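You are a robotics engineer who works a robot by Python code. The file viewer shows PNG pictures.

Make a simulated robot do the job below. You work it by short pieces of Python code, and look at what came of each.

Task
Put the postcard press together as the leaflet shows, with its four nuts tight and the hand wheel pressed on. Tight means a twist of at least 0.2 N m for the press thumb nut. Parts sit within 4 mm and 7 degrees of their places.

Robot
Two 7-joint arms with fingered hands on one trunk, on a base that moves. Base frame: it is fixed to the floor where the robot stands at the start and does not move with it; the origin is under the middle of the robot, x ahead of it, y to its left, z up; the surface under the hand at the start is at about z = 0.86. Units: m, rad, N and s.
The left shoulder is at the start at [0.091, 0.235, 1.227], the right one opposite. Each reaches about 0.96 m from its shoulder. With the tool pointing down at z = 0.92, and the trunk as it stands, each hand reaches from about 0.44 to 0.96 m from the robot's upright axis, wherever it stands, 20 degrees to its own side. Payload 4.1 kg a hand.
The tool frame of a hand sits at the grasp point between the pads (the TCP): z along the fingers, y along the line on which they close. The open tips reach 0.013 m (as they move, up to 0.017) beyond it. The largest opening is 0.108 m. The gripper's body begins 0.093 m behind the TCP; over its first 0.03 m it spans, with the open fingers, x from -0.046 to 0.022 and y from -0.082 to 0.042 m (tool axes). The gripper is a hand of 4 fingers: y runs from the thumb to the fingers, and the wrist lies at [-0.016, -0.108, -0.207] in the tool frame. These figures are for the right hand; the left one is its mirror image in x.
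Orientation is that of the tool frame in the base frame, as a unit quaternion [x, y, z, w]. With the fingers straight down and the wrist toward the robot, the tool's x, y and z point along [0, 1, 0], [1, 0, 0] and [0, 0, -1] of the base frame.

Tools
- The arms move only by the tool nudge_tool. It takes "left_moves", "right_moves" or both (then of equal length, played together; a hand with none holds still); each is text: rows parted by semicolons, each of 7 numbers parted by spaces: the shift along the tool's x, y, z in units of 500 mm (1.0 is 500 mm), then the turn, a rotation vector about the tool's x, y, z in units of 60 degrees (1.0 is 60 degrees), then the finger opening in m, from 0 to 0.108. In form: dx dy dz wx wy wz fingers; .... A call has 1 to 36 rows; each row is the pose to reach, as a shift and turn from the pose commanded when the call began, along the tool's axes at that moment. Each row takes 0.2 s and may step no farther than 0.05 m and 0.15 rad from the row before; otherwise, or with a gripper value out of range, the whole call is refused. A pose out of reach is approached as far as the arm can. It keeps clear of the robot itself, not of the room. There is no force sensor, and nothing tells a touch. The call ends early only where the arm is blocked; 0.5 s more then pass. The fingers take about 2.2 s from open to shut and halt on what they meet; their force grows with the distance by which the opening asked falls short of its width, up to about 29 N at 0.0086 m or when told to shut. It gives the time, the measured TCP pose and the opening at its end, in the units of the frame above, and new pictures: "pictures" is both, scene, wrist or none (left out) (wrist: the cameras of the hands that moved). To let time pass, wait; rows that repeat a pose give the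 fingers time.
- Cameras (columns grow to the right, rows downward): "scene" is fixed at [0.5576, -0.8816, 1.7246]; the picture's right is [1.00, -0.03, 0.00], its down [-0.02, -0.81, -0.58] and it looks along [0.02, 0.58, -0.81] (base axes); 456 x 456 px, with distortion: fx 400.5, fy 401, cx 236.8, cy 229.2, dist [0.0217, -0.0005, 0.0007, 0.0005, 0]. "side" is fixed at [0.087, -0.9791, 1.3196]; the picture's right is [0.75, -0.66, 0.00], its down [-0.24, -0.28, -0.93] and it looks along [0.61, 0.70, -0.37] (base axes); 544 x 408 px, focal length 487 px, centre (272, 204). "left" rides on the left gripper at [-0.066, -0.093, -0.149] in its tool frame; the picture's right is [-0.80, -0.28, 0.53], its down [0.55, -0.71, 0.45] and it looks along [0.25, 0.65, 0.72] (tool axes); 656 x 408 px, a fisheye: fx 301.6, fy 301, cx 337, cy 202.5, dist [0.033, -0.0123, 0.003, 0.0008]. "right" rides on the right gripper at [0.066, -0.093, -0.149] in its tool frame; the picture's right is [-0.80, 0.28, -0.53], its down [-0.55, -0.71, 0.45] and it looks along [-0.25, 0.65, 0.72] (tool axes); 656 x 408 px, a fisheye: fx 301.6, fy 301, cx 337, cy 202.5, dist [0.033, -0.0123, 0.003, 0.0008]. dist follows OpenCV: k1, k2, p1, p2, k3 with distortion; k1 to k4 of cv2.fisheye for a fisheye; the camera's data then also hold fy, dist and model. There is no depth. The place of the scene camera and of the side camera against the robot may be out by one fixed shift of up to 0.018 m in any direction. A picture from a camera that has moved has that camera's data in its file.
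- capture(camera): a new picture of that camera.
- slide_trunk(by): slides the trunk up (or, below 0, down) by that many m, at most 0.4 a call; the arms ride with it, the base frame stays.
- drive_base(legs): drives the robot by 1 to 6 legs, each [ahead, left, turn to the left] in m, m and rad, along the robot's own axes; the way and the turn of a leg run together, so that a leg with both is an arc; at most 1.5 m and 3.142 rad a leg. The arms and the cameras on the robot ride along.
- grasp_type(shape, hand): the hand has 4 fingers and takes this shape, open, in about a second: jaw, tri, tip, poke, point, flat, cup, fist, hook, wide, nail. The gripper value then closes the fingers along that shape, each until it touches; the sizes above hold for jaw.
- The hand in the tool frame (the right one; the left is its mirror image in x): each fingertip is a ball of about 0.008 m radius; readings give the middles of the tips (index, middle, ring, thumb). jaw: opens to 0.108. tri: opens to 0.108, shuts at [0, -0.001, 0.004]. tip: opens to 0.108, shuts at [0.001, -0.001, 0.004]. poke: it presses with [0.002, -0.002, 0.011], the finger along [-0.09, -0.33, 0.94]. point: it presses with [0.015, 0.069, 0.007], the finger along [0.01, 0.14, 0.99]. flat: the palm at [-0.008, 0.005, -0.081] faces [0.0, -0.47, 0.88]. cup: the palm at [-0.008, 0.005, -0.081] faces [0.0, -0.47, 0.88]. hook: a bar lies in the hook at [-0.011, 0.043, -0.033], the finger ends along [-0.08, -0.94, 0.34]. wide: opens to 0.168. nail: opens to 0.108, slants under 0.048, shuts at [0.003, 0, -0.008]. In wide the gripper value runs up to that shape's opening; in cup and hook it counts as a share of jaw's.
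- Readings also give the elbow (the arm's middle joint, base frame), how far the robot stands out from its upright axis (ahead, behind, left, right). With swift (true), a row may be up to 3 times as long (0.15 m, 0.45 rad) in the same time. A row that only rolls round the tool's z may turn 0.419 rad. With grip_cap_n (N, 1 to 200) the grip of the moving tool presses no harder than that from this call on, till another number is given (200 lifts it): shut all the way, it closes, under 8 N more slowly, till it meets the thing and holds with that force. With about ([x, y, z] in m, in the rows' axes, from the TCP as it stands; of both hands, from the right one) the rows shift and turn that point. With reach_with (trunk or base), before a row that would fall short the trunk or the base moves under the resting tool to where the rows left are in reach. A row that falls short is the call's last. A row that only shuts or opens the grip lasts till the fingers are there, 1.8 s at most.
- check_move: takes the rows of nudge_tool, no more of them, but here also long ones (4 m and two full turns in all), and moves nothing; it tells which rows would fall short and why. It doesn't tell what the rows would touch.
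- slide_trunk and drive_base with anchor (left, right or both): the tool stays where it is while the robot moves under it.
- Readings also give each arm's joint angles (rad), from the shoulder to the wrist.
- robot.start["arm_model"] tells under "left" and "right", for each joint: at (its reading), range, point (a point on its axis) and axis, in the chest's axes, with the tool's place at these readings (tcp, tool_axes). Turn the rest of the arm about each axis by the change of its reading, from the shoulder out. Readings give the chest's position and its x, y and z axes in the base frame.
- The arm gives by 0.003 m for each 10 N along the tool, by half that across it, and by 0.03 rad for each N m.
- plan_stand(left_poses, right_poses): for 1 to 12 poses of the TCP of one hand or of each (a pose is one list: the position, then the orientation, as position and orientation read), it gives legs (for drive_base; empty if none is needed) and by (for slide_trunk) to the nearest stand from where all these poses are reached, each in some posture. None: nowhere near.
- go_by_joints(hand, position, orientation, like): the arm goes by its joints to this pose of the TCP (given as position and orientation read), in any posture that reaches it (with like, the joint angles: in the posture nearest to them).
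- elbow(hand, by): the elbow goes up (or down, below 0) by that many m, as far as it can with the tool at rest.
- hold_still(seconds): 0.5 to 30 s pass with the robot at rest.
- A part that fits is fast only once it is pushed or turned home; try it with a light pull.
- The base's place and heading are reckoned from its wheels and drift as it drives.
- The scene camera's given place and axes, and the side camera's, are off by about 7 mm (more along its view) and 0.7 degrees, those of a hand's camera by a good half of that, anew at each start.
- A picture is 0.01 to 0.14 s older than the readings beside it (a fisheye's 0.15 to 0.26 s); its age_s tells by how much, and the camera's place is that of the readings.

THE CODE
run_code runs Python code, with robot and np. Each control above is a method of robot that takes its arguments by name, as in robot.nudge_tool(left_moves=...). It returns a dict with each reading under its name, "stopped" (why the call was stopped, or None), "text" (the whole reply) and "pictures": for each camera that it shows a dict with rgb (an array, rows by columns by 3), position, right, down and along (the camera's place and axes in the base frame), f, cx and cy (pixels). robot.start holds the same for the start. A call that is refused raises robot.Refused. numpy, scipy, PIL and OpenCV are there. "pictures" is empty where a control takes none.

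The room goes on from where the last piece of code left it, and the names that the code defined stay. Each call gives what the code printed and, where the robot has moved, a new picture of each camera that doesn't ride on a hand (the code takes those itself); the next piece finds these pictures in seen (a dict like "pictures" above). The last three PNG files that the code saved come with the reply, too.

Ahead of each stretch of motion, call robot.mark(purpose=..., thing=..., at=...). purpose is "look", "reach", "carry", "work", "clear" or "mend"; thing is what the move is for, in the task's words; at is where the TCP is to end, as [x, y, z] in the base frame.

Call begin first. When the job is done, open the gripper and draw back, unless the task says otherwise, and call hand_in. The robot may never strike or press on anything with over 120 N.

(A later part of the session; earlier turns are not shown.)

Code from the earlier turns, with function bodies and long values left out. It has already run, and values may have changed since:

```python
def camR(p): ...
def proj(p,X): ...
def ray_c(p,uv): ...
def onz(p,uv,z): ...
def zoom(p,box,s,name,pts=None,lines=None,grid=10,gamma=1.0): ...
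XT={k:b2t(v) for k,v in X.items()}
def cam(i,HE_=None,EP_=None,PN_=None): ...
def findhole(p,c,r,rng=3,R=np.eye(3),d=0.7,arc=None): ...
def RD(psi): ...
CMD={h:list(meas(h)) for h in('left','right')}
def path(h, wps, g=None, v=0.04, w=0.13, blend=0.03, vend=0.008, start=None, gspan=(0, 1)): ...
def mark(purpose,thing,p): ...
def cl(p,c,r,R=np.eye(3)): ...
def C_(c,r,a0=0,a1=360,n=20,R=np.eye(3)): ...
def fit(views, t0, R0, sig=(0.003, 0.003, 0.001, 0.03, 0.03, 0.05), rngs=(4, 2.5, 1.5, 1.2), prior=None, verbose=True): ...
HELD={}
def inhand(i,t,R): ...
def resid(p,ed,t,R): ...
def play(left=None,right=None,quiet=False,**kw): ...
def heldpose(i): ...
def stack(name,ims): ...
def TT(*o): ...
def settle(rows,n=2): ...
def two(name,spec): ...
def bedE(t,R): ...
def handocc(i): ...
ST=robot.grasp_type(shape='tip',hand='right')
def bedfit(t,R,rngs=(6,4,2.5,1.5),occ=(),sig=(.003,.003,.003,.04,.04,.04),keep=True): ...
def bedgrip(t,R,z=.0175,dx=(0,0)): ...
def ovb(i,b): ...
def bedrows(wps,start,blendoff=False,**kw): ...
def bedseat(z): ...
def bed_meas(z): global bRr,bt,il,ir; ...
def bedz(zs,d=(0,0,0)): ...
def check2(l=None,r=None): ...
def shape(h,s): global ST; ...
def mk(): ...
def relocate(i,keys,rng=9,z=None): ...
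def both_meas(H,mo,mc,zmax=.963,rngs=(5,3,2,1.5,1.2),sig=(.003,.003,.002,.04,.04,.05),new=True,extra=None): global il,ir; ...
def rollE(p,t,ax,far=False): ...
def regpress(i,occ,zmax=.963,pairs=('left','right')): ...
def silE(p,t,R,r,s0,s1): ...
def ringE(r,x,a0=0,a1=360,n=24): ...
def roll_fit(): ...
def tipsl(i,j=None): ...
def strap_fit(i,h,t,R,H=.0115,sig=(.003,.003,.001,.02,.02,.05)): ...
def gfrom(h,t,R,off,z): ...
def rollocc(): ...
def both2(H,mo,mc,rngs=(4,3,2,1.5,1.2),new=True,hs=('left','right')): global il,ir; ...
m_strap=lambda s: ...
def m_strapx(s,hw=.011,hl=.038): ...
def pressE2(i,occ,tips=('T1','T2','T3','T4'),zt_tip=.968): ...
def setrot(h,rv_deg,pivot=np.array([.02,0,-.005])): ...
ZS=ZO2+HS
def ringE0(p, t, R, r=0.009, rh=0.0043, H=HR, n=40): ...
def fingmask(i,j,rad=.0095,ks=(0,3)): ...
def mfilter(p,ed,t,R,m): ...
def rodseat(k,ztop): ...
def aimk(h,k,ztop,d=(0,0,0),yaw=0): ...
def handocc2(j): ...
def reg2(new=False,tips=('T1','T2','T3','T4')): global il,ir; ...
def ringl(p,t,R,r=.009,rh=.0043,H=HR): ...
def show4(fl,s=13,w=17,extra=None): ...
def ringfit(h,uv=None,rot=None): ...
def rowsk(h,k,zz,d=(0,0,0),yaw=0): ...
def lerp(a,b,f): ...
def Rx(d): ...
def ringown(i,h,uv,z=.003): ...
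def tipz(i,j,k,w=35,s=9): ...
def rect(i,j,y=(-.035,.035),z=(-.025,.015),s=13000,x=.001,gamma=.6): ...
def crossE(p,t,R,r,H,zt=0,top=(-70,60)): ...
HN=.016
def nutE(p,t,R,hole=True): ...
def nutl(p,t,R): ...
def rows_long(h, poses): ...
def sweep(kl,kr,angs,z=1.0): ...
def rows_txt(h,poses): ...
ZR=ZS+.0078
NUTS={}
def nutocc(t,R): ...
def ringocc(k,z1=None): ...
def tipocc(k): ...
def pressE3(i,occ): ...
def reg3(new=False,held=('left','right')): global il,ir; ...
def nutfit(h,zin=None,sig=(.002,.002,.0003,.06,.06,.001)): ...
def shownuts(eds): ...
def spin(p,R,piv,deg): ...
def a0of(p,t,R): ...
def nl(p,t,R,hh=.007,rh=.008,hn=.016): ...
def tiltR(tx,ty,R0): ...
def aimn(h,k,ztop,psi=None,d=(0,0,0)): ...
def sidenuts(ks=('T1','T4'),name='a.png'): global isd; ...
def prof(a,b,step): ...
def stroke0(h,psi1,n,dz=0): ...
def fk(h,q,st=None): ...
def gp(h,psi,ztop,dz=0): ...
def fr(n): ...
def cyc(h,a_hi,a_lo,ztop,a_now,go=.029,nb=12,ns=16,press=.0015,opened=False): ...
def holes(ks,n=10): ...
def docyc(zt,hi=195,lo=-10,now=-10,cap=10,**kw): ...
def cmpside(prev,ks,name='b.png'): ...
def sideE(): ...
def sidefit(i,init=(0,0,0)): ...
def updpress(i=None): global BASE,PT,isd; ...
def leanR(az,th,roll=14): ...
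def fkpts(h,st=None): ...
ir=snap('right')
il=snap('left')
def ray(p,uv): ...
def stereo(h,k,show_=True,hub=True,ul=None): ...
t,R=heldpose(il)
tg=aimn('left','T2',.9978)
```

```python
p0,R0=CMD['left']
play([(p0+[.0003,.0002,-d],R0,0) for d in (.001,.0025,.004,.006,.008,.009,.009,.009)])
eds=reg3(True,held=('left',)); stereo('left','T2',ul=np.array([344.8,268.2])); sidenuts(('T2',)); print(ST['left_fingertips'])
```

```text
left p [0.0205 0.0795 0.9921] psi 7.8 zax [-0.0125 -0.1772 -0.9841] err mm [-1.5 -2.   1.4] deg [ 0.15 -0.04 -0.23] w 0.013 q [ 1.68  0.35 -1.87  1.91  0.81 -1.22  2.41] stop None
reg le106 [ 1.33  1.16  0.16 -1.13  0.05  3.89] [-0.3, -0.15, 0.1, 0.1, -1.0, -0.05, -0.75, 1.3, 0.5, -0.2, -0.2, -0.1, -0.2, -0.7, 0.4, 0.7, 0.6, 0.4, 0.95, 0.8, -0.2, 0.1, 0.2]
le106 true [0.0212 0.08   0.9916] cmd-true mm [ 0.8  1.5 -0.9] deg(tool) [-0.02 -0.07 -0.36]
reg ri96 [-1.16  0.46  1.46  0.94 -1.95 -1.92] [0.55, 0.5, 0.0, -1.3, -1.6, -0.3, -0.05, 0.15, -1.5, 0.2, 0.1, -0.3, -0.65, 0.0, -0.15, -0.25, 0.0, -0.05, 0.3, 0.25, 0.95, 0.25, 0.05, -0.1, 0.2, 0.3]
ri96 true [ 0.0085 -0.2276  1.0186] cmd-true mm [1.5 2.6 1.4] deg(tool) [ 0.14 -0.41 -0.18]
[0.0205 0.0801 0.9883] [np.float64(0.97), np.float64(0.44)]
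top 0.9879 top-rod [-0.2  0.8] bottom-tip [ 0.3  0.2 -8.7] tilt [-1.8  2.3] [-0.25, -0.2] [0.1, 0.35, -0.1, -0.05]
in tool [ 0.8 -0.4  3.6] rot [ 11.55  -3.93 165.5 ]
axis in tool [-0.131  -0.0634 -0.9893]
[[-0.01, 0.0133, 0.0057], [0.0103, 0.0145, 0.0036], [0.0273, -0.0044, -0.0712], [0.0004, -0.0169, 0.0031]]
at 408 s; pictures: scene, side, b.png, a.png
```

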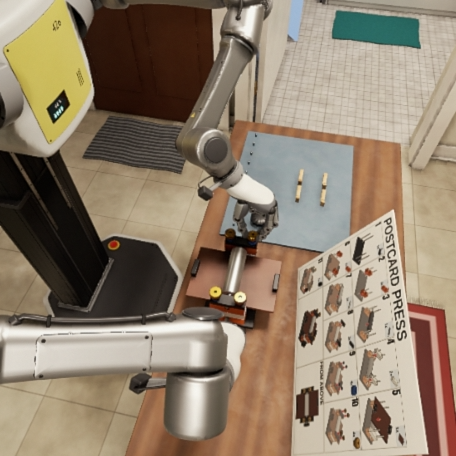

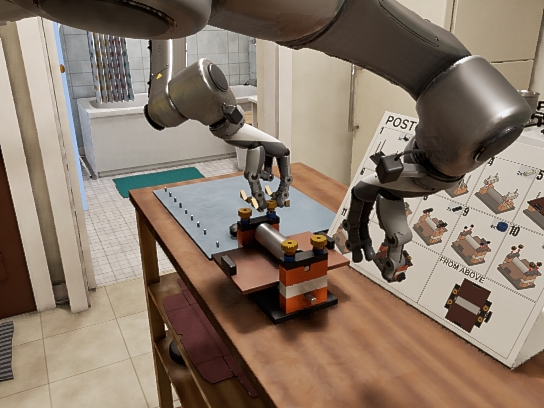

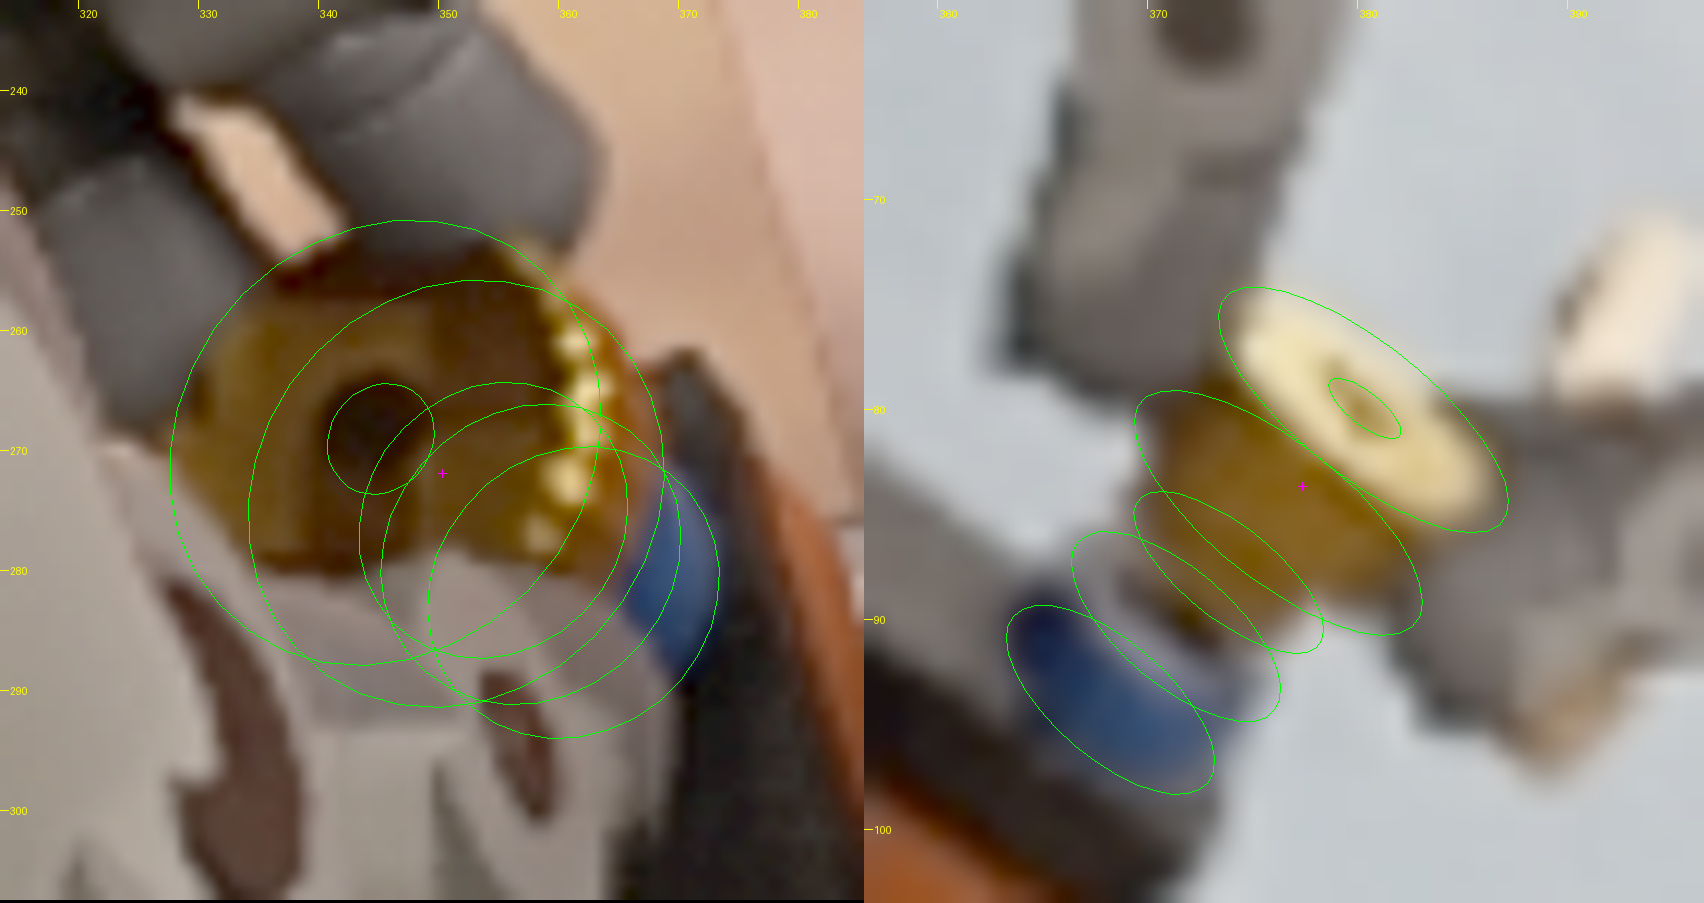

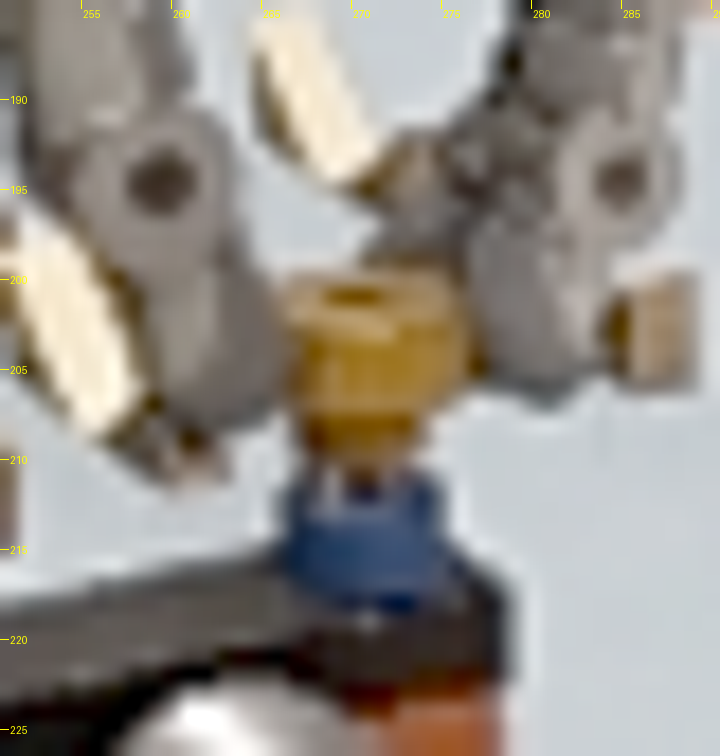

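```python
KN={'left':'T2','right':'T3'}; NUTS['T2']=.985
NOFF={'left':np.array([.0012,.0003]),'right':np.array([.0020,.0000])}; OXY={'left':np.array([.0010,.0012,0]),'right':np.array([.0006,.0008,0])}
p0,R0=CMD['left']; p1=p0-[0,0,.003]; g0=gp('left',10,.985)
l=[(p0-[0,0,.0017],R0,0),(p1,R0,0),(p1,R0,.028)]+[lerp((p1,R0,.028),(*g0,.028),f) for f in (.2,.5,.8,1)]
g1=gp('right',190,.985); pr0,Rr0=CMD['right']
r=settle(path('right',[(np.array([-.015,-.14,1.02]),RD(140)),(g1[0]+[0,0,.027],g1[1]),g1],g=.029,gspan=(0,.5),blend=.012,v=.03,w=.2),2)
def cyc(h,a_hi,a_lo,ztop,a_now,go=.028,nb=12,ns=16,press=.0015,lift=.005,first=False):
    p0,R0=CMD[h]; rows=[]
    if not first:
        pa,Ra=gp(h,a_now,ztop); dp=p0-pa; rows+=[(p0,R0,go)]
        for f in fr(nb):
            p,R=gp(h,a_now+(a_hi-a_now)*f,ztop,lift*min(1,10*f,6*(1-f))); rows.append((p+dp*max(0,1-4*f),R,go))
    rows+=[(*gp(h,a_hi,ztop),0)]*2
    for f in fr(ns): rows.append((*gp(h,a_hi+(a_lo-a_hi)*f,ztop,-press*min(1,4*f)),0))
    return rows
l+= [l[-1]]*(len(r)-len(l))
lc=cyc('left',10,-190,.985,10,first=True); rc=cyc('right',190,-10,.985,190,first=True); print(len(r),len(lc))
ok=check2(l+lc[::2]+[lc[-1]],r+rc[::2]+[rc[-1]])
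if ok:
    mark('reach','press thumb nuts',g1[0]); play(l,r); print(ST['left_fingertips'],ST['right_fingertips'])
    for h in('left','right'): HELD[h]=(np.r_[NOFF[h],.001],np.diag([1.,-1,-1]))
    del NUTS['T2'],NUTS['T3']
    eds=reg3(True); nutfit('left',.001); nutfit('right',.001); shownuts(eds); sidenuts(('T2','T3'),'b.png'); holes(('T2','T3'))
```

```text
14 18
every row is in reach
Traceback (most recent call last):
  File "code200", line 20, in <module>
    mark('reach','press thumb nuts',g1[0]); play(l,r); print(ST['left_fingertips'],ST['right_fingertips'])
                                            ~~~~^^^^^
  File "code22", line 4, in play
    r=_play(left,right,quiet,**kw)
  File "code12", line 24, in play
    ST=robot.nudge_tool(**args,**kw)
Refused: row 2 steps farther than a row can; nothing moved
at 408 s; pictures: scene, side
```

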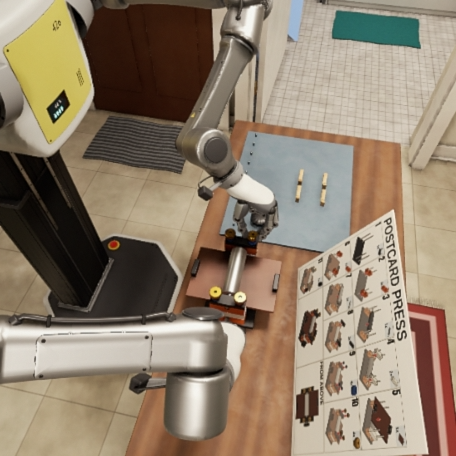

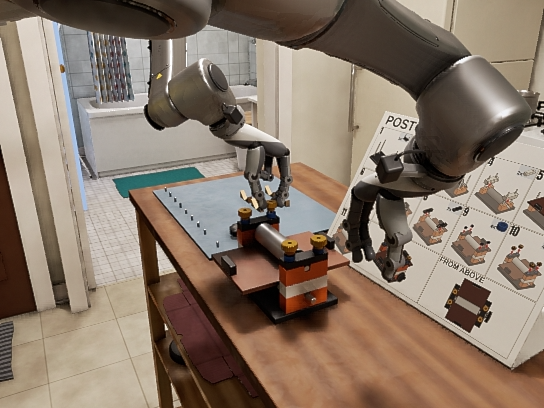

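```python
l=l[:7]; r=settle(path('right',[(np.array([-.015,-.14,1.02]),RD(140)),(g1[0]+[0,0,.027],g1[1]),g1],g=.029,gspan=(0,.5),blend=.012,v=.03,w=.14),2); print(len(r))
play(l,r); print(ST['left_fingertips'],ST['right_fingertips'])
for h in('left','right'): HELD[h]=(np.r_[NOFF[h],.001],np.diag([1.,-1,-1]))
del NUTS['T2'],NUTS['T3']
eds=reg3(True); nutfit('left',.001); nutfit('right',.001); shownuts(eds); sidenuts(('T2','T3'),'b.png'); holes(('T2','T3'))
```

```text
18
left p [0.0188 0.0786 0.9876] psi 10.1 zax [-0.0061  0.0016 -1.    ] err mm [-3.1 -0.7  0.9] deg [ 0.12  0.2  -0.24] w 0.0288 q [ 1.74  0.22 -1.9   1.81  0.99 -1.31  2.34] stop None
right p [-0.0299 -0.0757  0.9876] psi -169.8 zax [-0.0012  0.0055 -1.    ] err mm [-0.3 -1.1  0.4] deg [0.32 0.07 0.22] w 0.028 q [ 1.28  1.01 -1.43  1.8   1.97 -1.74 -2.31] stop None
[[-0.0087, 0.0218, 0.0044], [0.0097, 0.0211, 0.0041], [0.0272, -0.0081, -0.0598], [0.0004, -0.0218, 0.0028]] [[0.0087, 0.0223, 0.0035], [-0.0089, 0.0217, 0.0039], [-0.0267, -0.0073, -0.0597], [-0.0013, -0.0228, 0.0031]]
reg le107 [ 1.23  0.51 -0.9  -0.66  3.85 -1.73] [-0.2, -0.2, 0.5, 0.1, 0.3, -0.5, 0.3, 0.3, -0.5, -0.3, -1.2, -0.6]
le107 true [0.0204 0.0768 0.9868] cmd-true mm [ 1.5  2.4 -0.1] deg(tool) [-0.21  0.13 -0.25]
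reg ri97 [-0.72 -0.82  1.4  -3.22  4.63 -7.06] [0.1, -0.05, -0.3, 0.25, -0.6, 0.3, 0.1, -0.95, -0.2, -0.25, -0.25, -0.3, 0.5, 0.65, 0.2, 0.5, -0.1]
ri97 true [-0.0285 -0.0766  0.9858] cmd-true mm [-1.1  2.   1.4] deg(tool) [0.06 0.69 0.11]
in tool [2.2 1.5 0.9] rot [  0.91  -4.87 179.93]
left T2 top 0.9858 top-rod mm [0.6 0. ] bottom - tip mm [  1.3   0.3 -10.8] tilt [-2.6 -0.9] [-0.05, -0.15, 0.0]
in tool [0.5 3.1 0.9] rot [-2.   -0.14 -0.02]
right T3 top 0.9849 top-rod mm [-1.6 -0.2] bottom - tip mm [ -2.2  -0.2 -11.7] tilt [ 2.1 -0.2] [-0.15, 0.0, -0.15]
T2 hole [268.18 206.21] centroid 268.66 206.11 sc 8.4
T3 hole [289.35 242.46] centroid 289.40 242.41 sc 10.9
at 412 s; pictures: scene, side, a.png, b.png
```

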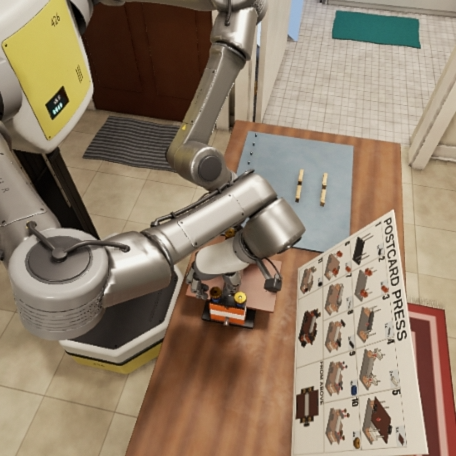

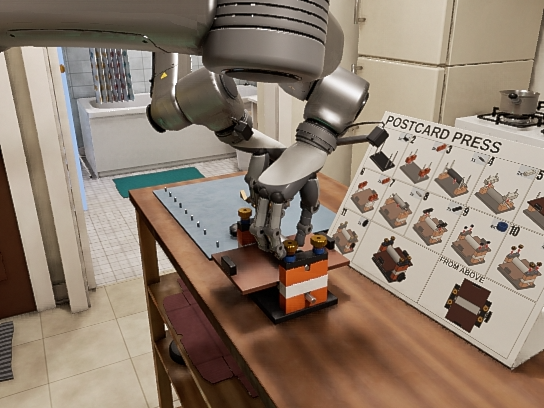

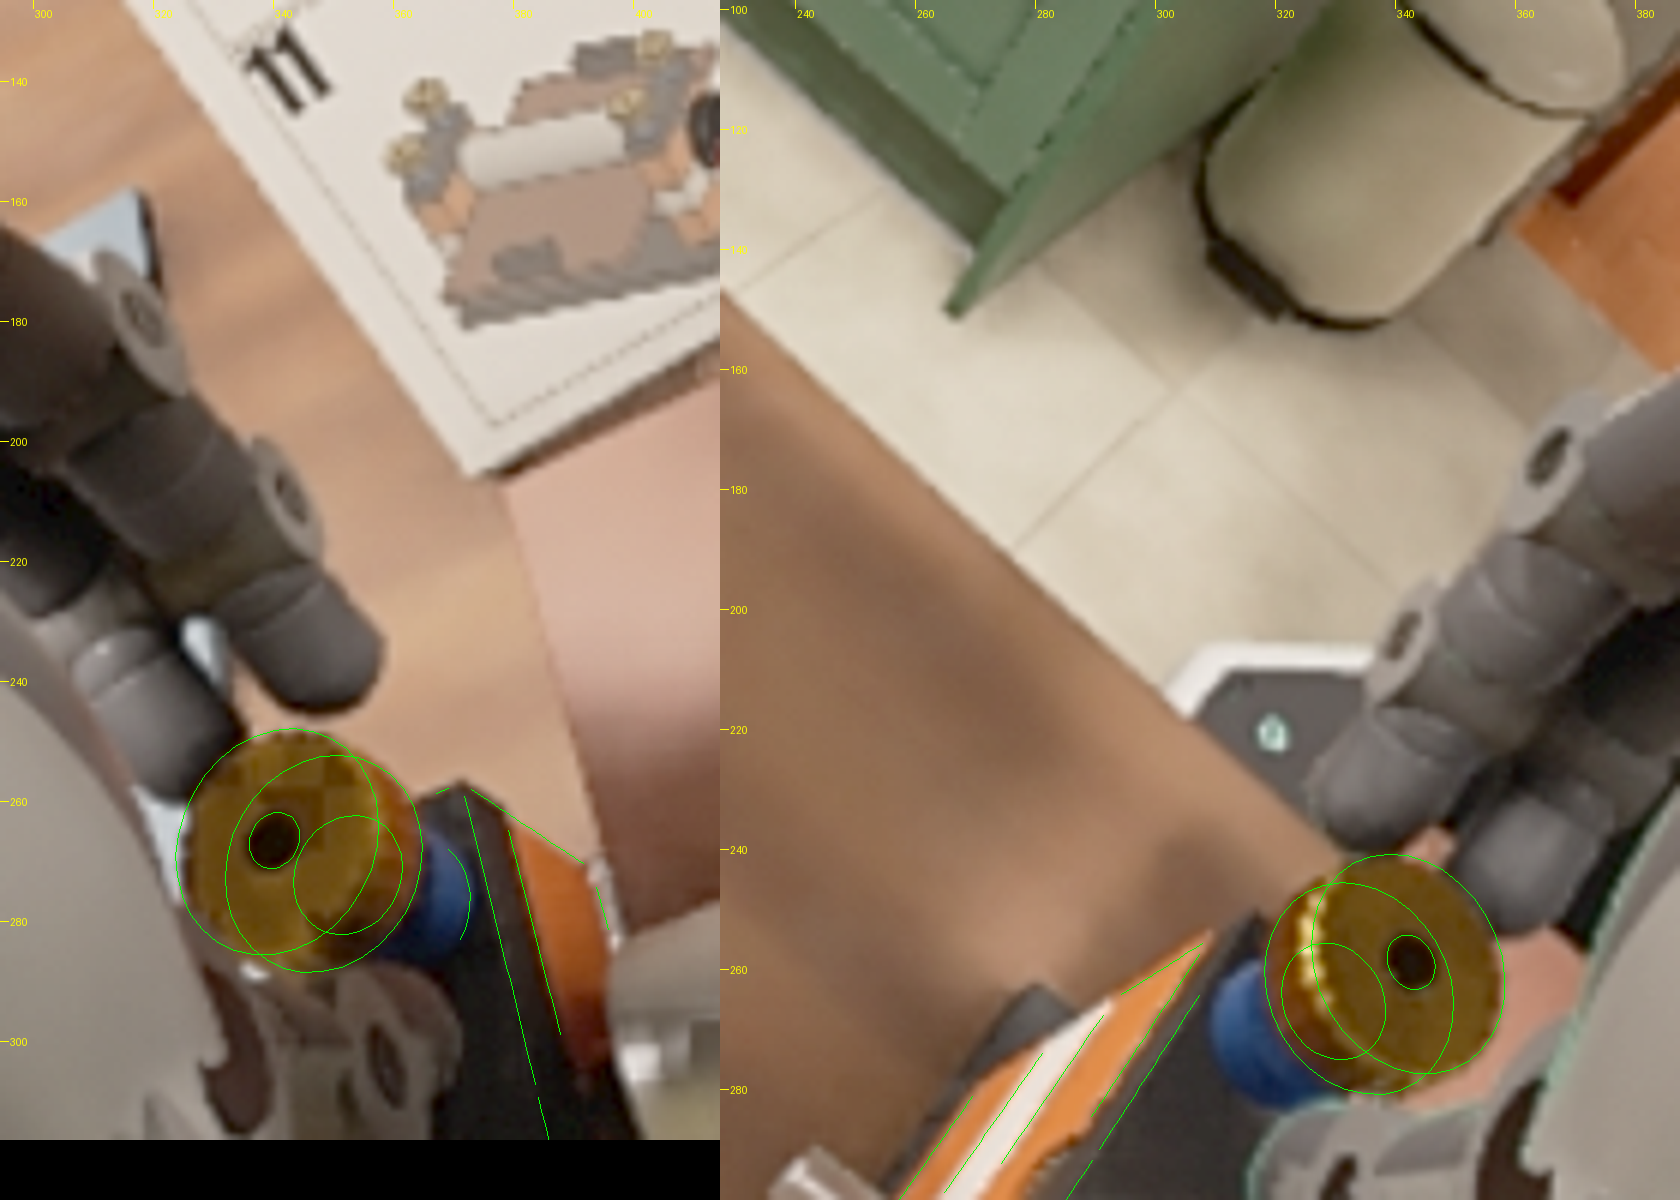

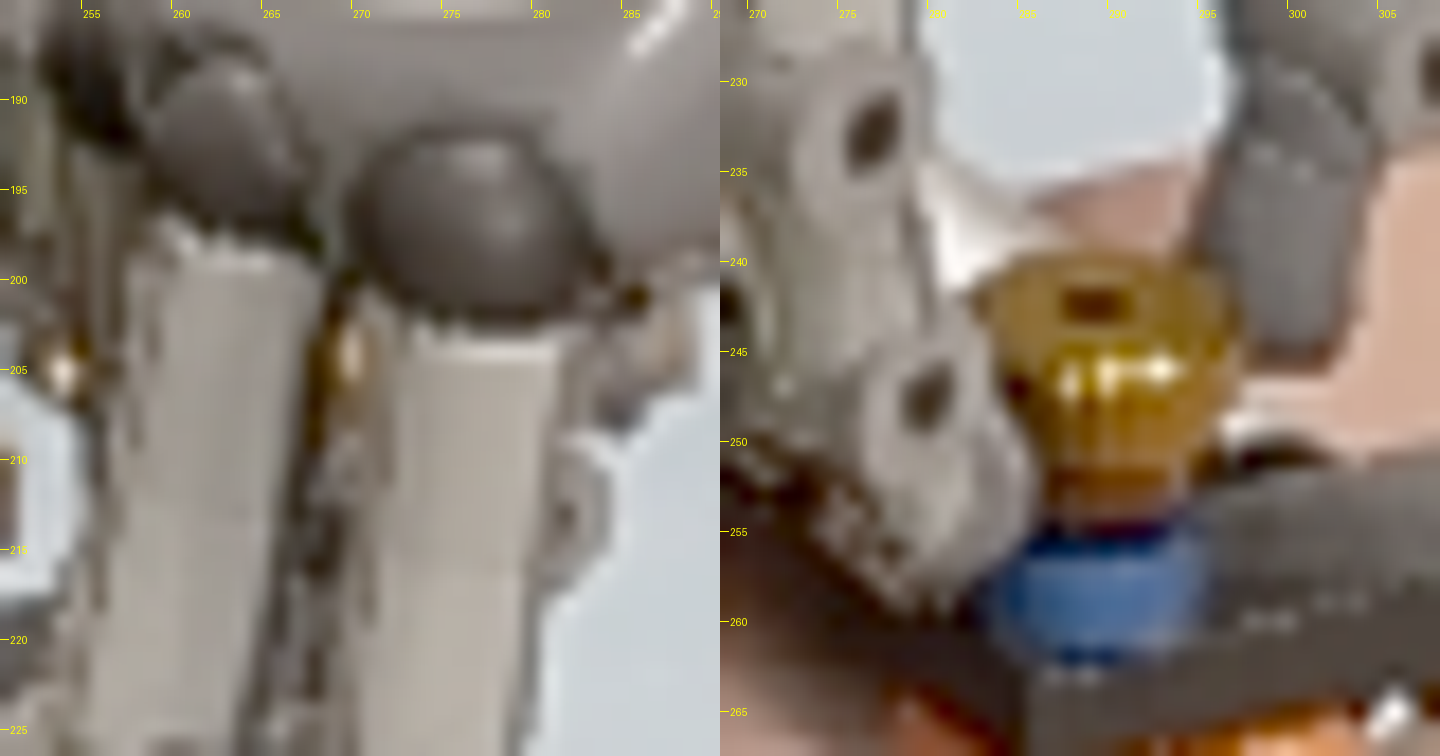

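```python
NOFF['right']=np.array([.0020,-.0007])
lc=cyc('left',10,-190,.985,10,first=True); rc=cyc('right',190,-10,.985,190,first=True)
if check2(lc,rc):
    mark('work','press thumb nuts',rc[-1][0]); play(settle(lc,1),settle(rc,1),grip_cap_n=10); print(ST['left_fingertips'],ST['right_fingertips'])
    eds=reg3(True); nutfit('left',.001); nutfit('right',.001); holes(('T2','T3')); updpress('sideavg')
    zoom(cam('sideavg'),(230,175,335,275),10,'a.png',gamma=.6,grid=10)
    stack('b.png',[zoom(cam(il),(280,150,440,330),5,None,gamma=.6,grid=20),zoom(cam(ir),(240,150,400,330),5,None,gamma=.6,grid=20)])
```

```text
every row is in reach
left p [0.0225 0.0787 0.9859] psi 170.0 zax [-0.0057 -0.0002 -1.    ] err mm [-0.  -2.9  0.7] deg [ 0.02  0.47 -0.26] w 0.0194 q [ 1.52 -0.12 -1.31  0.62  1.97 -1.86 -2.25] stop None
right p [-0.0308 -0.0797  0.9859] psi -10.1 zax [ 0.  0. -1.] err mm [-1.9 -1.   0.2] deg [ 0.    0.   -0.11] w 0.0162 q [ 0.75  1.32 -1.26  2.4   0.4  -1.29  1.65] stop None
[[-0.0102, 0.0158, 0.0043], [0.0099, 0.0156, 0.0042], [0.0271, -0.004, -0.0715], [0.001, -0.0156, 0.0011]] [[0.0094, 0.0156, 0.0044], [-0.0091, 0.0129, 0.0041], [-0.0266, -0.0049, -0.0705], [0.0005, -0.0182, 0.0027]]
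reg le108 [-0.42  0.91  0.11 -4.7  -1.29  2.61] [None, 0.5, 0.2, 0.5, 1.1, 0.3, 0.3, -0.2, -0.2, 0.0, -0.2, -0.2, 0.0, -0.55, 0.6, 0.0, 0.3, 0.1, 0.2, 0.5, -0.1]
le108 true [0.0231 0.0801 0.9847] cmd-true mm [-0.6  1.5  0.5] deg(tool) [ 0.29 -0.34 -0.22]
reg ri98 [ 0.18  1.55  0.22  1.   -1.6  -4.15] [-0.2, 1.15, 0.2, -0.4, 0.2, 0.0, 1.5, -0.15, -0.3, None, -0.1, -0.5, 0.3, -0.05, 0.2, 0.6, -0.7, -0.4]
ri98 true [-0.0311 -0.0798  0.9849] cmd-true mm [2.1 1.1 0.8] deg(tool) [-0.06 -0.04  0.09]
in tool [1.8 3.1 0.9] rot [   2.35    6.16 -179.82]
left T2 top 0.9838 top-rod mm [-1.3 -0.4] bottom - tip mm [ -2.4   0.1 -12.8] tilt [ 3.8 -1.8] [-0.3, -0.1, -0.3]
in tool [1.9 2.6 0.9] rot [-2.85 -1.7  -0.05]
right T3 top 0.984 top-rod mm [ 1.7 -1. ] bottom - tip mm [  2.6  -0.7 -12.7] tilt [-3.  -1.2] [-0.2, -0.15, -0.2]
T2 hole [273.58 205.41] centroid 273.92 204.83 sc 6.1
T3 hole [289.15 242.76] centroid 289.29 242.74 sc 14.3
press moved [-0.72 -1.04  0.98]
at 418 s; pictures: scene, side, a.png, b.png
```

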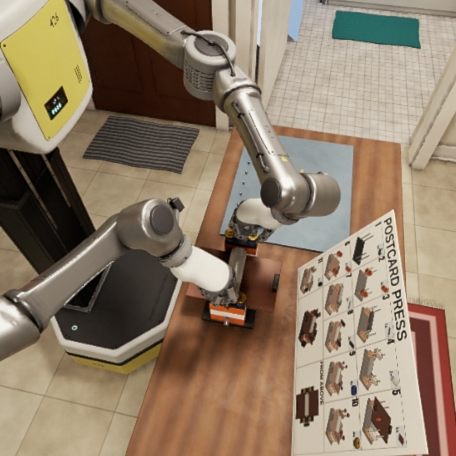

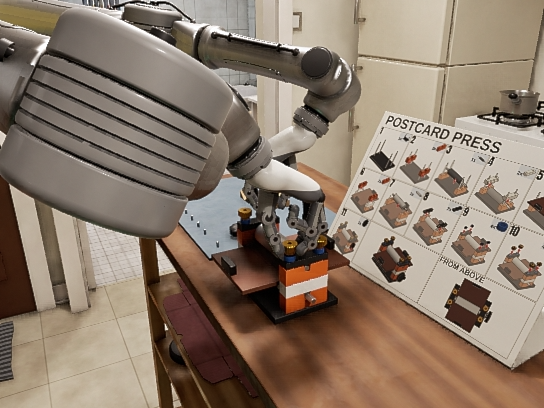

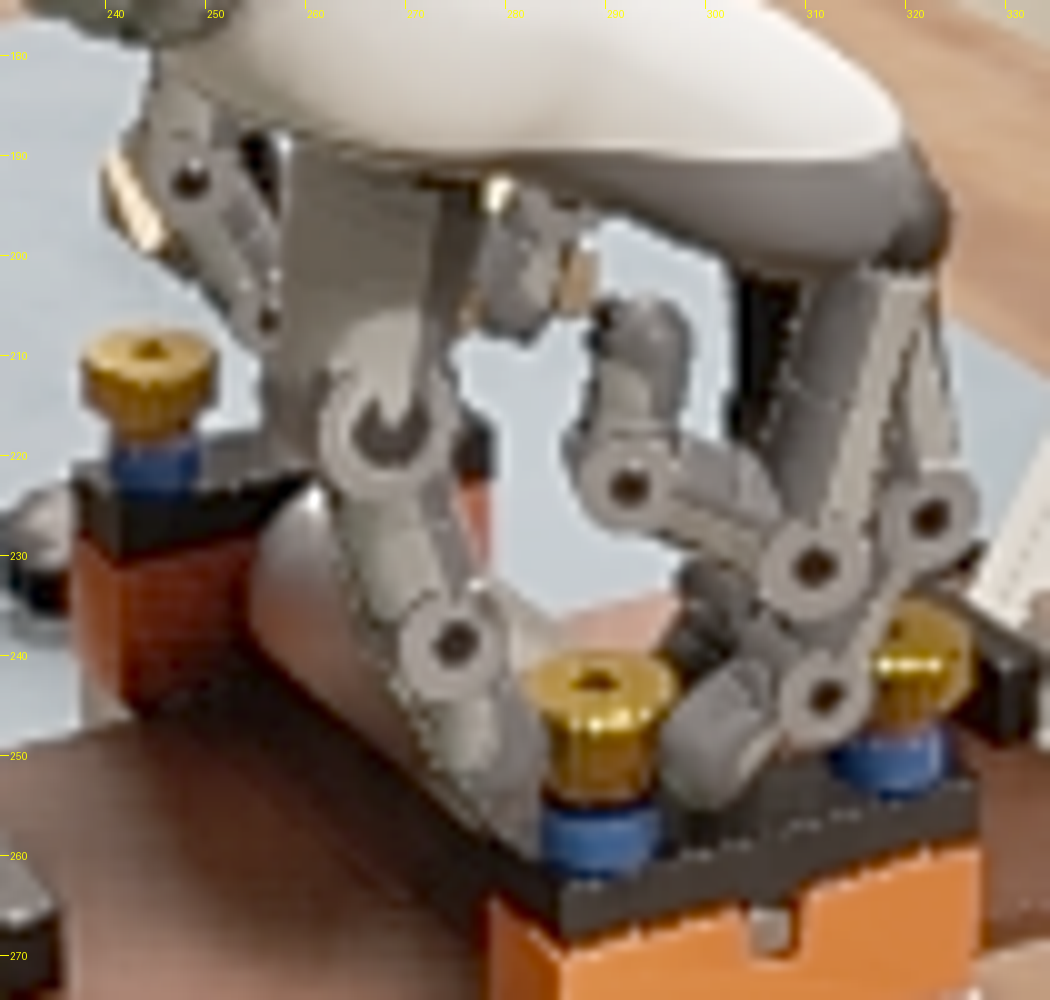

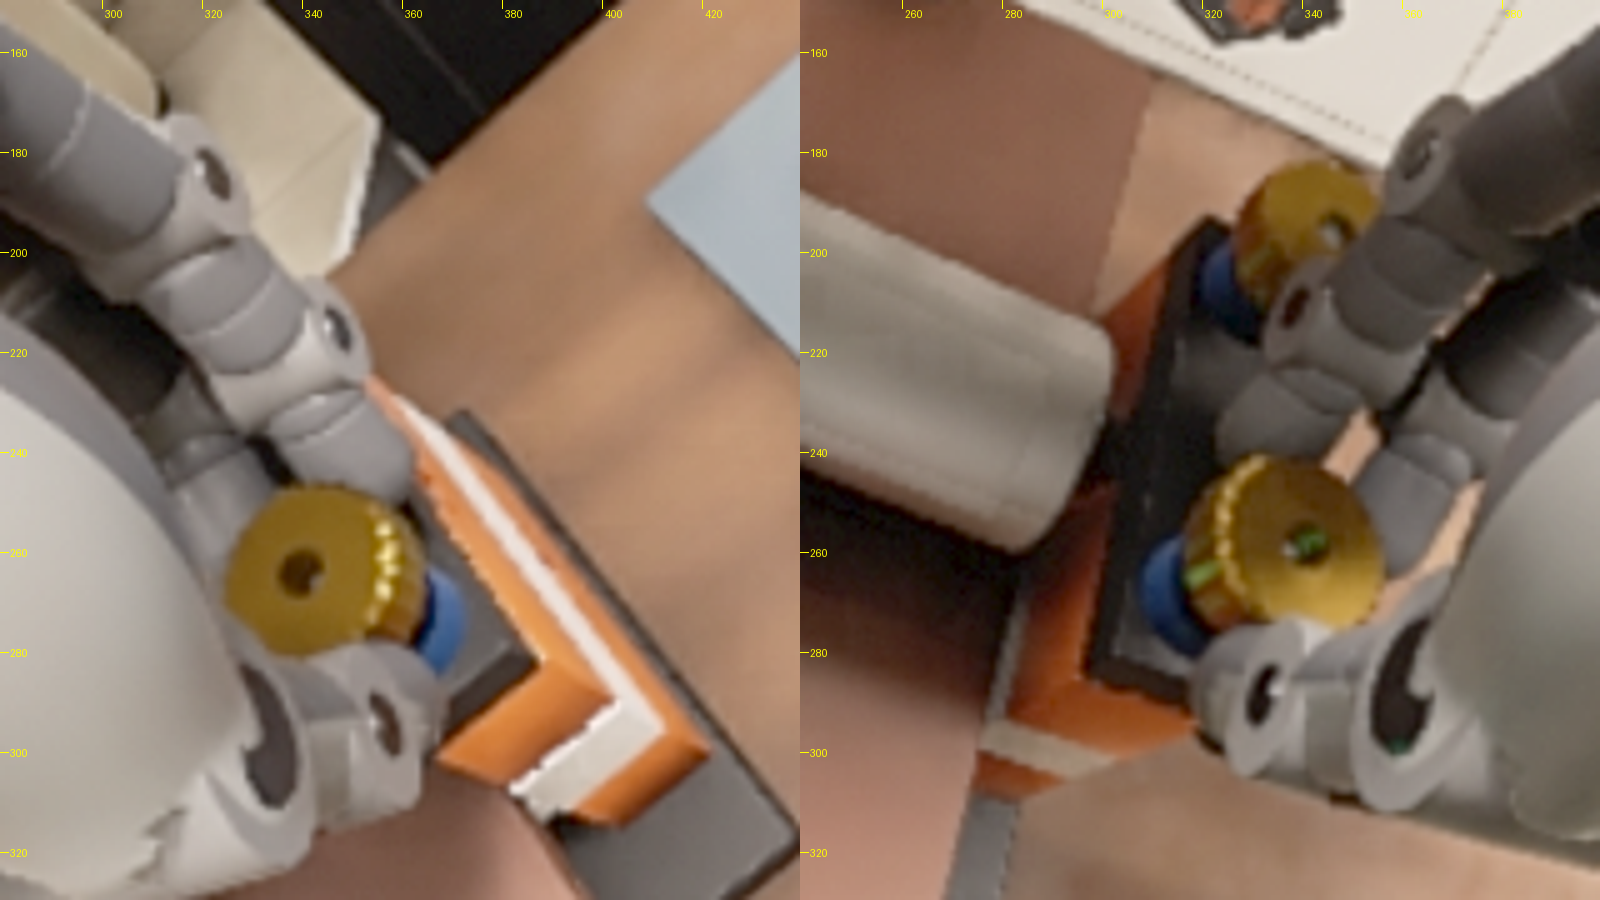

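```python
def docyc(zt,hi=190,lo=-10,now=-10,cap=10,**kw):
    l=cyc('left',hi-180,lo-180,zt,now-180,**kw); r=cyc('right',hi,lo,zt,now,**kw)
    if not check2(l,r): return False
    mark('work','press thumb nuts',r[-1][0])
    play(settle(l,1),settle(r,1),grip_cap_n=cap); print(ST['left_fingertips'],ST['right_fingertips'])
    holes(('T3',)); updpress('sideavg'); return not ST['stopped']
NOFF['left']=np.array([.0012,-.0003])
for zt in (.9846,.9841,.9835):
    if not docyc(zt): break
eds=reg3(True); nutfit('left',.001); nutfit('right',.001)
stack('b.png',[zoom(cam(il),(300,220,390,310),9,None,gamma=.6,grid=20),zoom(cam(ir),(290,215,380,305),9,None,gamma=.6,grid=20)])
```

```text
every row is in reach
Traceback (most recent call last):
  File "code203", line 9, in <module>
    if not docyc(zt): break
           ~~~~~^^^^
  File "code203", line 5, in docyc
    play(settle(l,1),settle(r,1),grip_cap_n=cap); print(ST['left_fingertips'],ST['right_fingertips'])
    ~~~~^^^^^^^^^^^^^^^^^^^^^^^^^^^^^^^^^^^^^^^^
  File "code22", line 4, in play
    r=_play(left,right,quiet,**kw)
  File "code12", line 24, in play
    ST=robot.nudge_tool(**args,**kw)
Refused: row 2 steps farther than a row can; nothing moved
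at 418 s; pictures: scene, side
```

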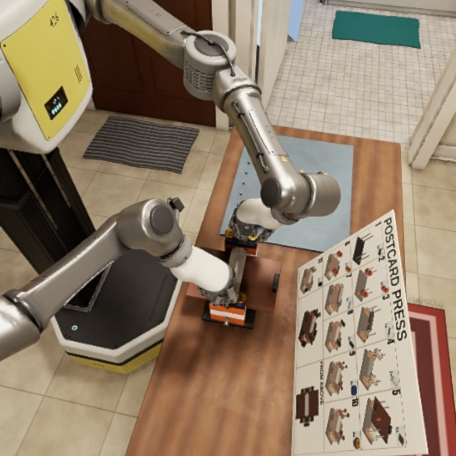

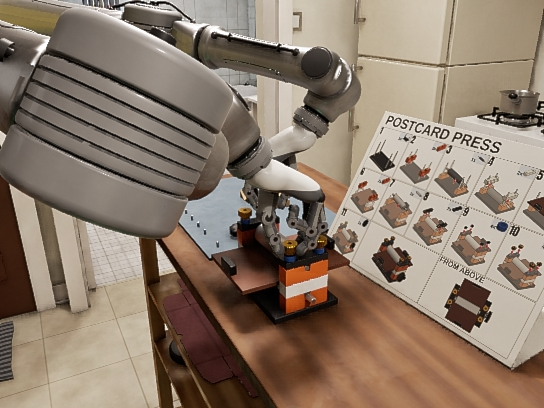

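```python
def cyc(h,a_hi,a_lo,ztop,a_now,go=.028,nb=10,ns=16,press=.0015,lift=.005,first=False):
    p0,R0=CMD[h]; rows=[]
    if not first:
        rows+=[(p0,R0,go)]
        for a in np.linspace(a_now+8,a_hi-8,nb+1): rows.append((*gp(h,a,ztop,lift),go))
        rows.append((*gp(h,a_hi,ztop),go))
    rows+=[(*gp(h,a_hi,ztop),0)]*2
    for f in fr(ns): rows.append((*gp(h,a_hi+(a_lo-a_hi)*f,ztop,-press*min(1,4*f)),0))
    return rows
for zt in (.9846,.9841,.9835):
    if not docyc(zt): break
eds=reg3(True); nutfit('left',.001); nutfit('right',.001)
stack('b.png',[zoom(cam(il),(300,220,390,310),9,None,gamma=.6,grid=20),zoom(cam(ir),(290,215,380,305),9,None,gamma=.6,grid=20)])
```

```text
every row is in reach
left p [0.0221 0.08   0.9866] psi 170.0 zax [-0.0028 -0.0001 -1.    ] err mm [ 0.1 -1.8  1.8] deg [ 0.02  0.31 -0.26] w 0.0167 q [ 1.52 -0.11 -1.32  0.63  1.98 -1.86 -2.25] stop None
right p [-0.0296 -0.0798  0.9852] psi -10.2 zax [-0.0031  0.0112 -0.9999] err mm [-0.6 -1.2 -0.1] deg [ 0.64  0.18 -0.21] w 0.0177 q [ 0.79  1.33 -1.32  2.39  0.39 -1.26  1.68] stop None
[[-0.0085, 0.0153, 0.0049], [0.0107, 0.0167, 0.0044], [0.0268, -0.0052, -0.0703], [0.0008, -0.0172, 0.0033]] [[0.0101, 0.0149, 0.0042], [-0.0091, 0.014, 0.0039], [-0.0266, -0.0049, -0.0705], [-0.0005, -0.019, 0.0036]]
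T3 hole [289.31 243.24] centroid 289.27 243.25 sc 14.4
press moved [-0.77 -1.01  1.02]
every row is in reach
left p [0.0212 0.0807 0.9855] psi 170.3 zax [-0.0029  0.0027 -1.    ] err mm [-0.7 -1.1  1.2] deg [ 0.18  0.31 -0.  ] w 0.0177 q [ 1.53 -0.11 -1.34  0.64  2.   -1.85 -2.24] stop None
right p [-0.0298 -0.0811  0.9857] psi -9.8 zax [ 0.0015 -0.0014 -1.    ] err mm [-0.8 -2.5  0.9] deg [-0.08 -0.08  0.2 ] w 0.0112 q [ 0.8   1.34 -1.32  2.4   0.39 -1.27  1.68] stop None
[[-0.0096, 0.015, 0.0044], [0.0101, 0.0148, 0.0037], [0.0274, -0.0037, -0.0716], [0.0, -0.0178, 0.0024]] [[0.0106, 0.0163, 0.0049], [-0.0094, 0.0125, 0.0045], [-0.0283, -0.0039, -0.0707], [-0.0007, -0.0169, 0.0039]]
T3 hole [289.21 243.44] centroid 289.28 243.40 sc 14.0
press moved [-0.8  -1.02  1.04]
every row is in reach
left p [0.0213 0.0811 0.9851] psi 169.9 zax [-0.0099 -0.0017 -1.    ] err mm [-0.5 -0.7  1.4] deg [-0.07  0.71 -0.41] w 0.0193 q [ 1.52 -0.11 -1.32  0.63  1.97 -1.86 -2.25] stop None
right p [-0.0297 -0.0791  0.9867] psi -10.1 zax [ 0.0055  0.0058 -1.    ] err mm [-0.8 -0.5  2.5] deg [ 0.33 -0.31 -0.11] w 0.0185 q [ 0.8   1.33 -1.34  2.39  0.37 -1.27  1.7 ] stop None
[[-0.0088, 0.0153, 0.0039], [0.0101, 0.0148, 0.0037], [0.0267, -0.0049, -0.0712], [0.001, -0.018, 0.0023]] [[0.0087, 0.0164, 0.0046], [-0.009, 0.0145, 0.0035], [-0.0267, -0.0046, -0.0717], [-0.0022, -0.0179, 0.0032]]
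T3 hole [289.21 243.74] centroid 289.26 243.72 sc 13.4
press moved [-0.76 -1.    1.01]
reg le109 [ 0.69  1.26  1.02 -5.72 -0.85  2.07] [None, 0.2, -0.2, 0.6, 1.2, 0.4, 0.35, -0.3, -0.3, 0.0, -0.5, -0.4, 0.0, -0.3, 0.75, 0.0, 0.3, 0.0, 0.1, 0.35, 0.6, -0.1]
le109 true [0.0216 0.0806 0.9841] cmd-true mm [ 0.2  1.2 -0.4] deg(tool) [ 0.5  -0.22 -0.31]
reg ri99 [-0.69  1.4   0.76  0.56 -2.04 -1.62] [0.05, 1.0, 0.2, -0.4, 0.1, -0.1, 1.5, -0.2, -0.2, -0.2, 0.2, 0.0, 0.3, 0.6, -0.55, -0.35]
ri99 true [-0.0306 -0.0789  0.9837] cmd-true mm [1.6 0.3 0.5] deg(tool) [ 0.19 -0.43 -0.24]
in tool [2.  1.4 0.9] rot [   3.49    6.14 -179.77]
left T2 top 0.9831 top-rod mm [-1.1 -0.5] bottom - tip mm [ -2.2   0.3 -13.5] tilt [ 3.8 -2.7] [0.0, -0.2, -0.1]
in tool [1.  2.  0.9] rot [-2.84 -1.54 -0.04]
right T3 top 0.9828 top-rod mm [ 1.5 -1. ] bottom - tip mm [  2.4  -0.6 -13.9] tilt [-3.3 -1.4] [0.0, -0.05, -0.3]
at 446 s; pictures: scene, side, b.png
```

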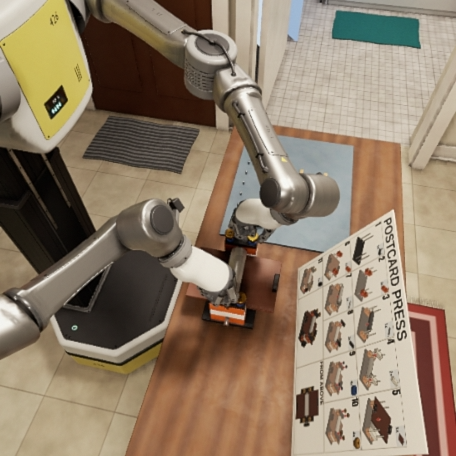

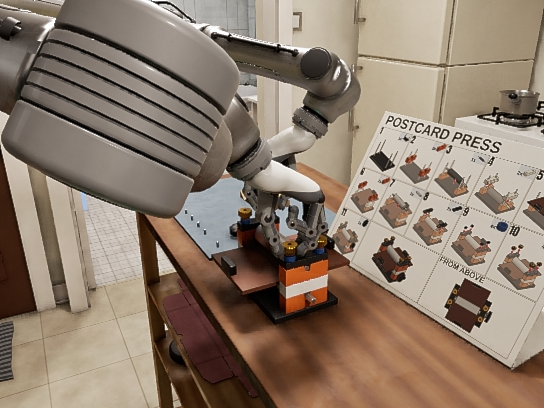

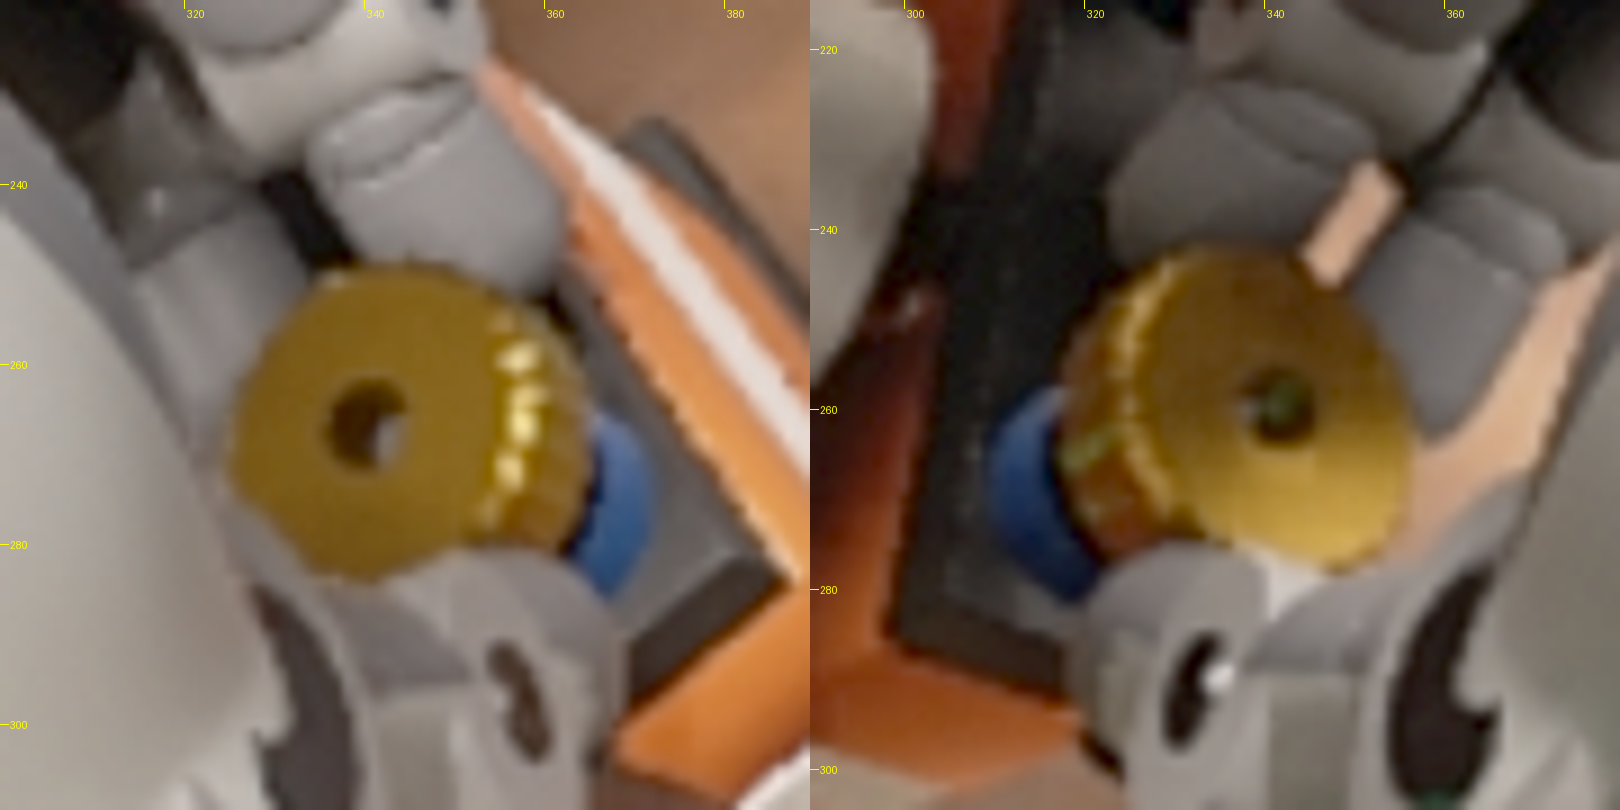

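```python
for zt in (.9830,.9825,.9820):
    if not docyc(zt,cap=12): break
eds=reg3(True); nutfit('left',.001); nutfit('right',.001)
stack('b.png',[zoom(cam(il),(300,220,390,310),9,None,gamma=.6,grid=20),zoom(cam(ir),(290,215,380,305),9,None,gamma=.6,grid=20)])
```

```text
every row is in reach
left p [0.0216 0.079  0.9843] psi 170.2 zax [-0.0057 -0.0002 -1.    ] err mm [-0.3 -2.8  1.1] deg [ 0.02  0.47 -0.1 ] w 0.0155 q [ 1.52 -0.12 -1.3   0.62  1.96 -1.86 -2.25] stop None
right p [-0.03   -0.0802  0.9848] psi -10.3 zax [-0.0001  0.0028 -1.    ] err mm [-1.  -1.7  1.1] deg [ 0.16  0.   -0.27] w 0.0125 q [ 0.8   1.33 -1.34  2.39  0.38 -1.26  1.69] stop None
[[-0.0111, 0.0146, 0.0033], [0.0087, 0.015, 0.0052], [0.0267, -0.0049, -0.0712], [0.0008, -0.0167, 0.0029]] [[0.0096, 0.0154, 0.0046], [-0.0097, 0.0123, 0.0046], [-0.0269, -0.0037, -0.0709], [0.0001, -0.0168, 0.003]]
T3 hole [289.4  244.24] centroid 289.35 244.24 sc 12.8
press moved [-0.79 -0.97  1.03]
every row is in reach
left p [0.0213 0.0792 0.9839] psi 170.1 zax [-0.0027 -0.0057 -1.    ] err mm [-0.5 -2.7  1.2] deg [-0.3   0.3  -0.16] w 0.0182 q [ 1.51 -0.11 -1.3   0.64  1.96 -1.86 -2.25] stop None
right p [-0.0312 -0.0801  0.9846] psi -10.1 zax [-0.0014 -0.0015 -1.    ] err mm [-2.2 -1.6  1.4] deg [-0.08  0.08 -0.11] w 0.0167 q [ 0.81  1.33 -1.35  2.39  0.38 -1.26  1.7 ] stop None
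[[-0.0097, 0.0149, 0.004], [0.0095, 0.0149, 0.0044], [0.0267, -0.0049, -0.0712], [-0.0001, -0.0174, 0.0019]] [[0.0095, 0.0161, 0.0042], [-0.01, 0.0122, 0.0034], [-0.0269, -0.0037, -0.0709], [0.0002, -0.0181, 0.0025]]
T3 hole [289.29 244.53] centroid 289.26 244.52 sc 14.5
press moved [-0.73 -0.98  0.99]
every row is in reach
left p [0.0204 0.0803 0.9829] psi 170.1 zax [-0.0027 -0.0029 -1.    ] err mm [-1.5 -1.5  0.7] deg [-0.14  0.3  -0.16] w 0.0164 q [ 1.51 -0.11 -1.32  0.63  1.97 -1.85 -2.25] stop None
right p [-0.0301 -0.0799  0.984 ] psi -10.1 zax [ 0.  0. -1.] err mm [-1.1 -1.4  1.3] deg [ 0.    0.   -0.11] w 0.0157 q [ 0.8   1.33 -1.35  2.39  0.37 -1.26  1.7 ] stop None
[[-0.0098, 0.016, 0.006], [0.0089, 0.0157, 0.0041], [0.0267, -0.0049, -0.0712], [0.0001, -0.0173, 0.003]] [[0.0104, 0.0155, 0.0041], [-0.0106, 0.0122, 0.0052], [-0.0269, -0.0037, -0.0709], [-0.0002, -0.0169, 0.0029]]
T3 hole [289.09 244.73] centroid 289.16 244.62 sc 14.0
press moved [-0.69 -1.01  0.97]
reg le110 [-0.24  0.22  0.72 -3.09 -1.24  2.78] [None, 0.4, 0.1, 0.7, 1.0, 0.2, 0.4, -0.25, -0.2, 0.0, -0.25, -0.3, -0.15, -0.5, 0.7, 0.1, 0.3, 0.0, 0.2, 0.5, -0.05]
le110 true [0.0218 0.0805 0.9818] cmd-true mm [0.1 1.3 0.4] deg(tool) [ 0.15 -0.19 -0.15]
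reg ri100 [-0.91  1.06  0.19  0.55 -3.78 -1.01] [0.3, 1.1, 0.0, -0.35, 0.2, -0.1, 1.4, -0.25, -0.3, 0.9, -0.4, -0.35, 0.3, 0.05, 0.3, 0.4, -0.7, -0.25, 0.0]
ri100 true [-0.031  -0.0804  0.9819] cmd-true mm [2.  1.9 0.8] deg(tool) [-0.04 -0.37 -0.15]
in tool [1.8 2.  1. ] rot [   3.43    4.38 -179.81]
left T2 top 0.9809 top-rod mm [-1.6 -0.3] bottom - tip mm [ -2.3   0.4 -15.8] tilt [ 2.4 -2.4] [-0.1, -0.2, -0.1]
in tool [2.2 2.3 0.9] rot [-3.26 -3.03 -0.07]
right T3 top 0.981 top-rod mm [ 1.6 -1.3] bottom - tip mm [  2.6  -0.6 -15.6] tilt [-3.8 -2.8] [-0.15, -0.15, -0.3]
at 474 s; pictures: scene, side, b.png
```

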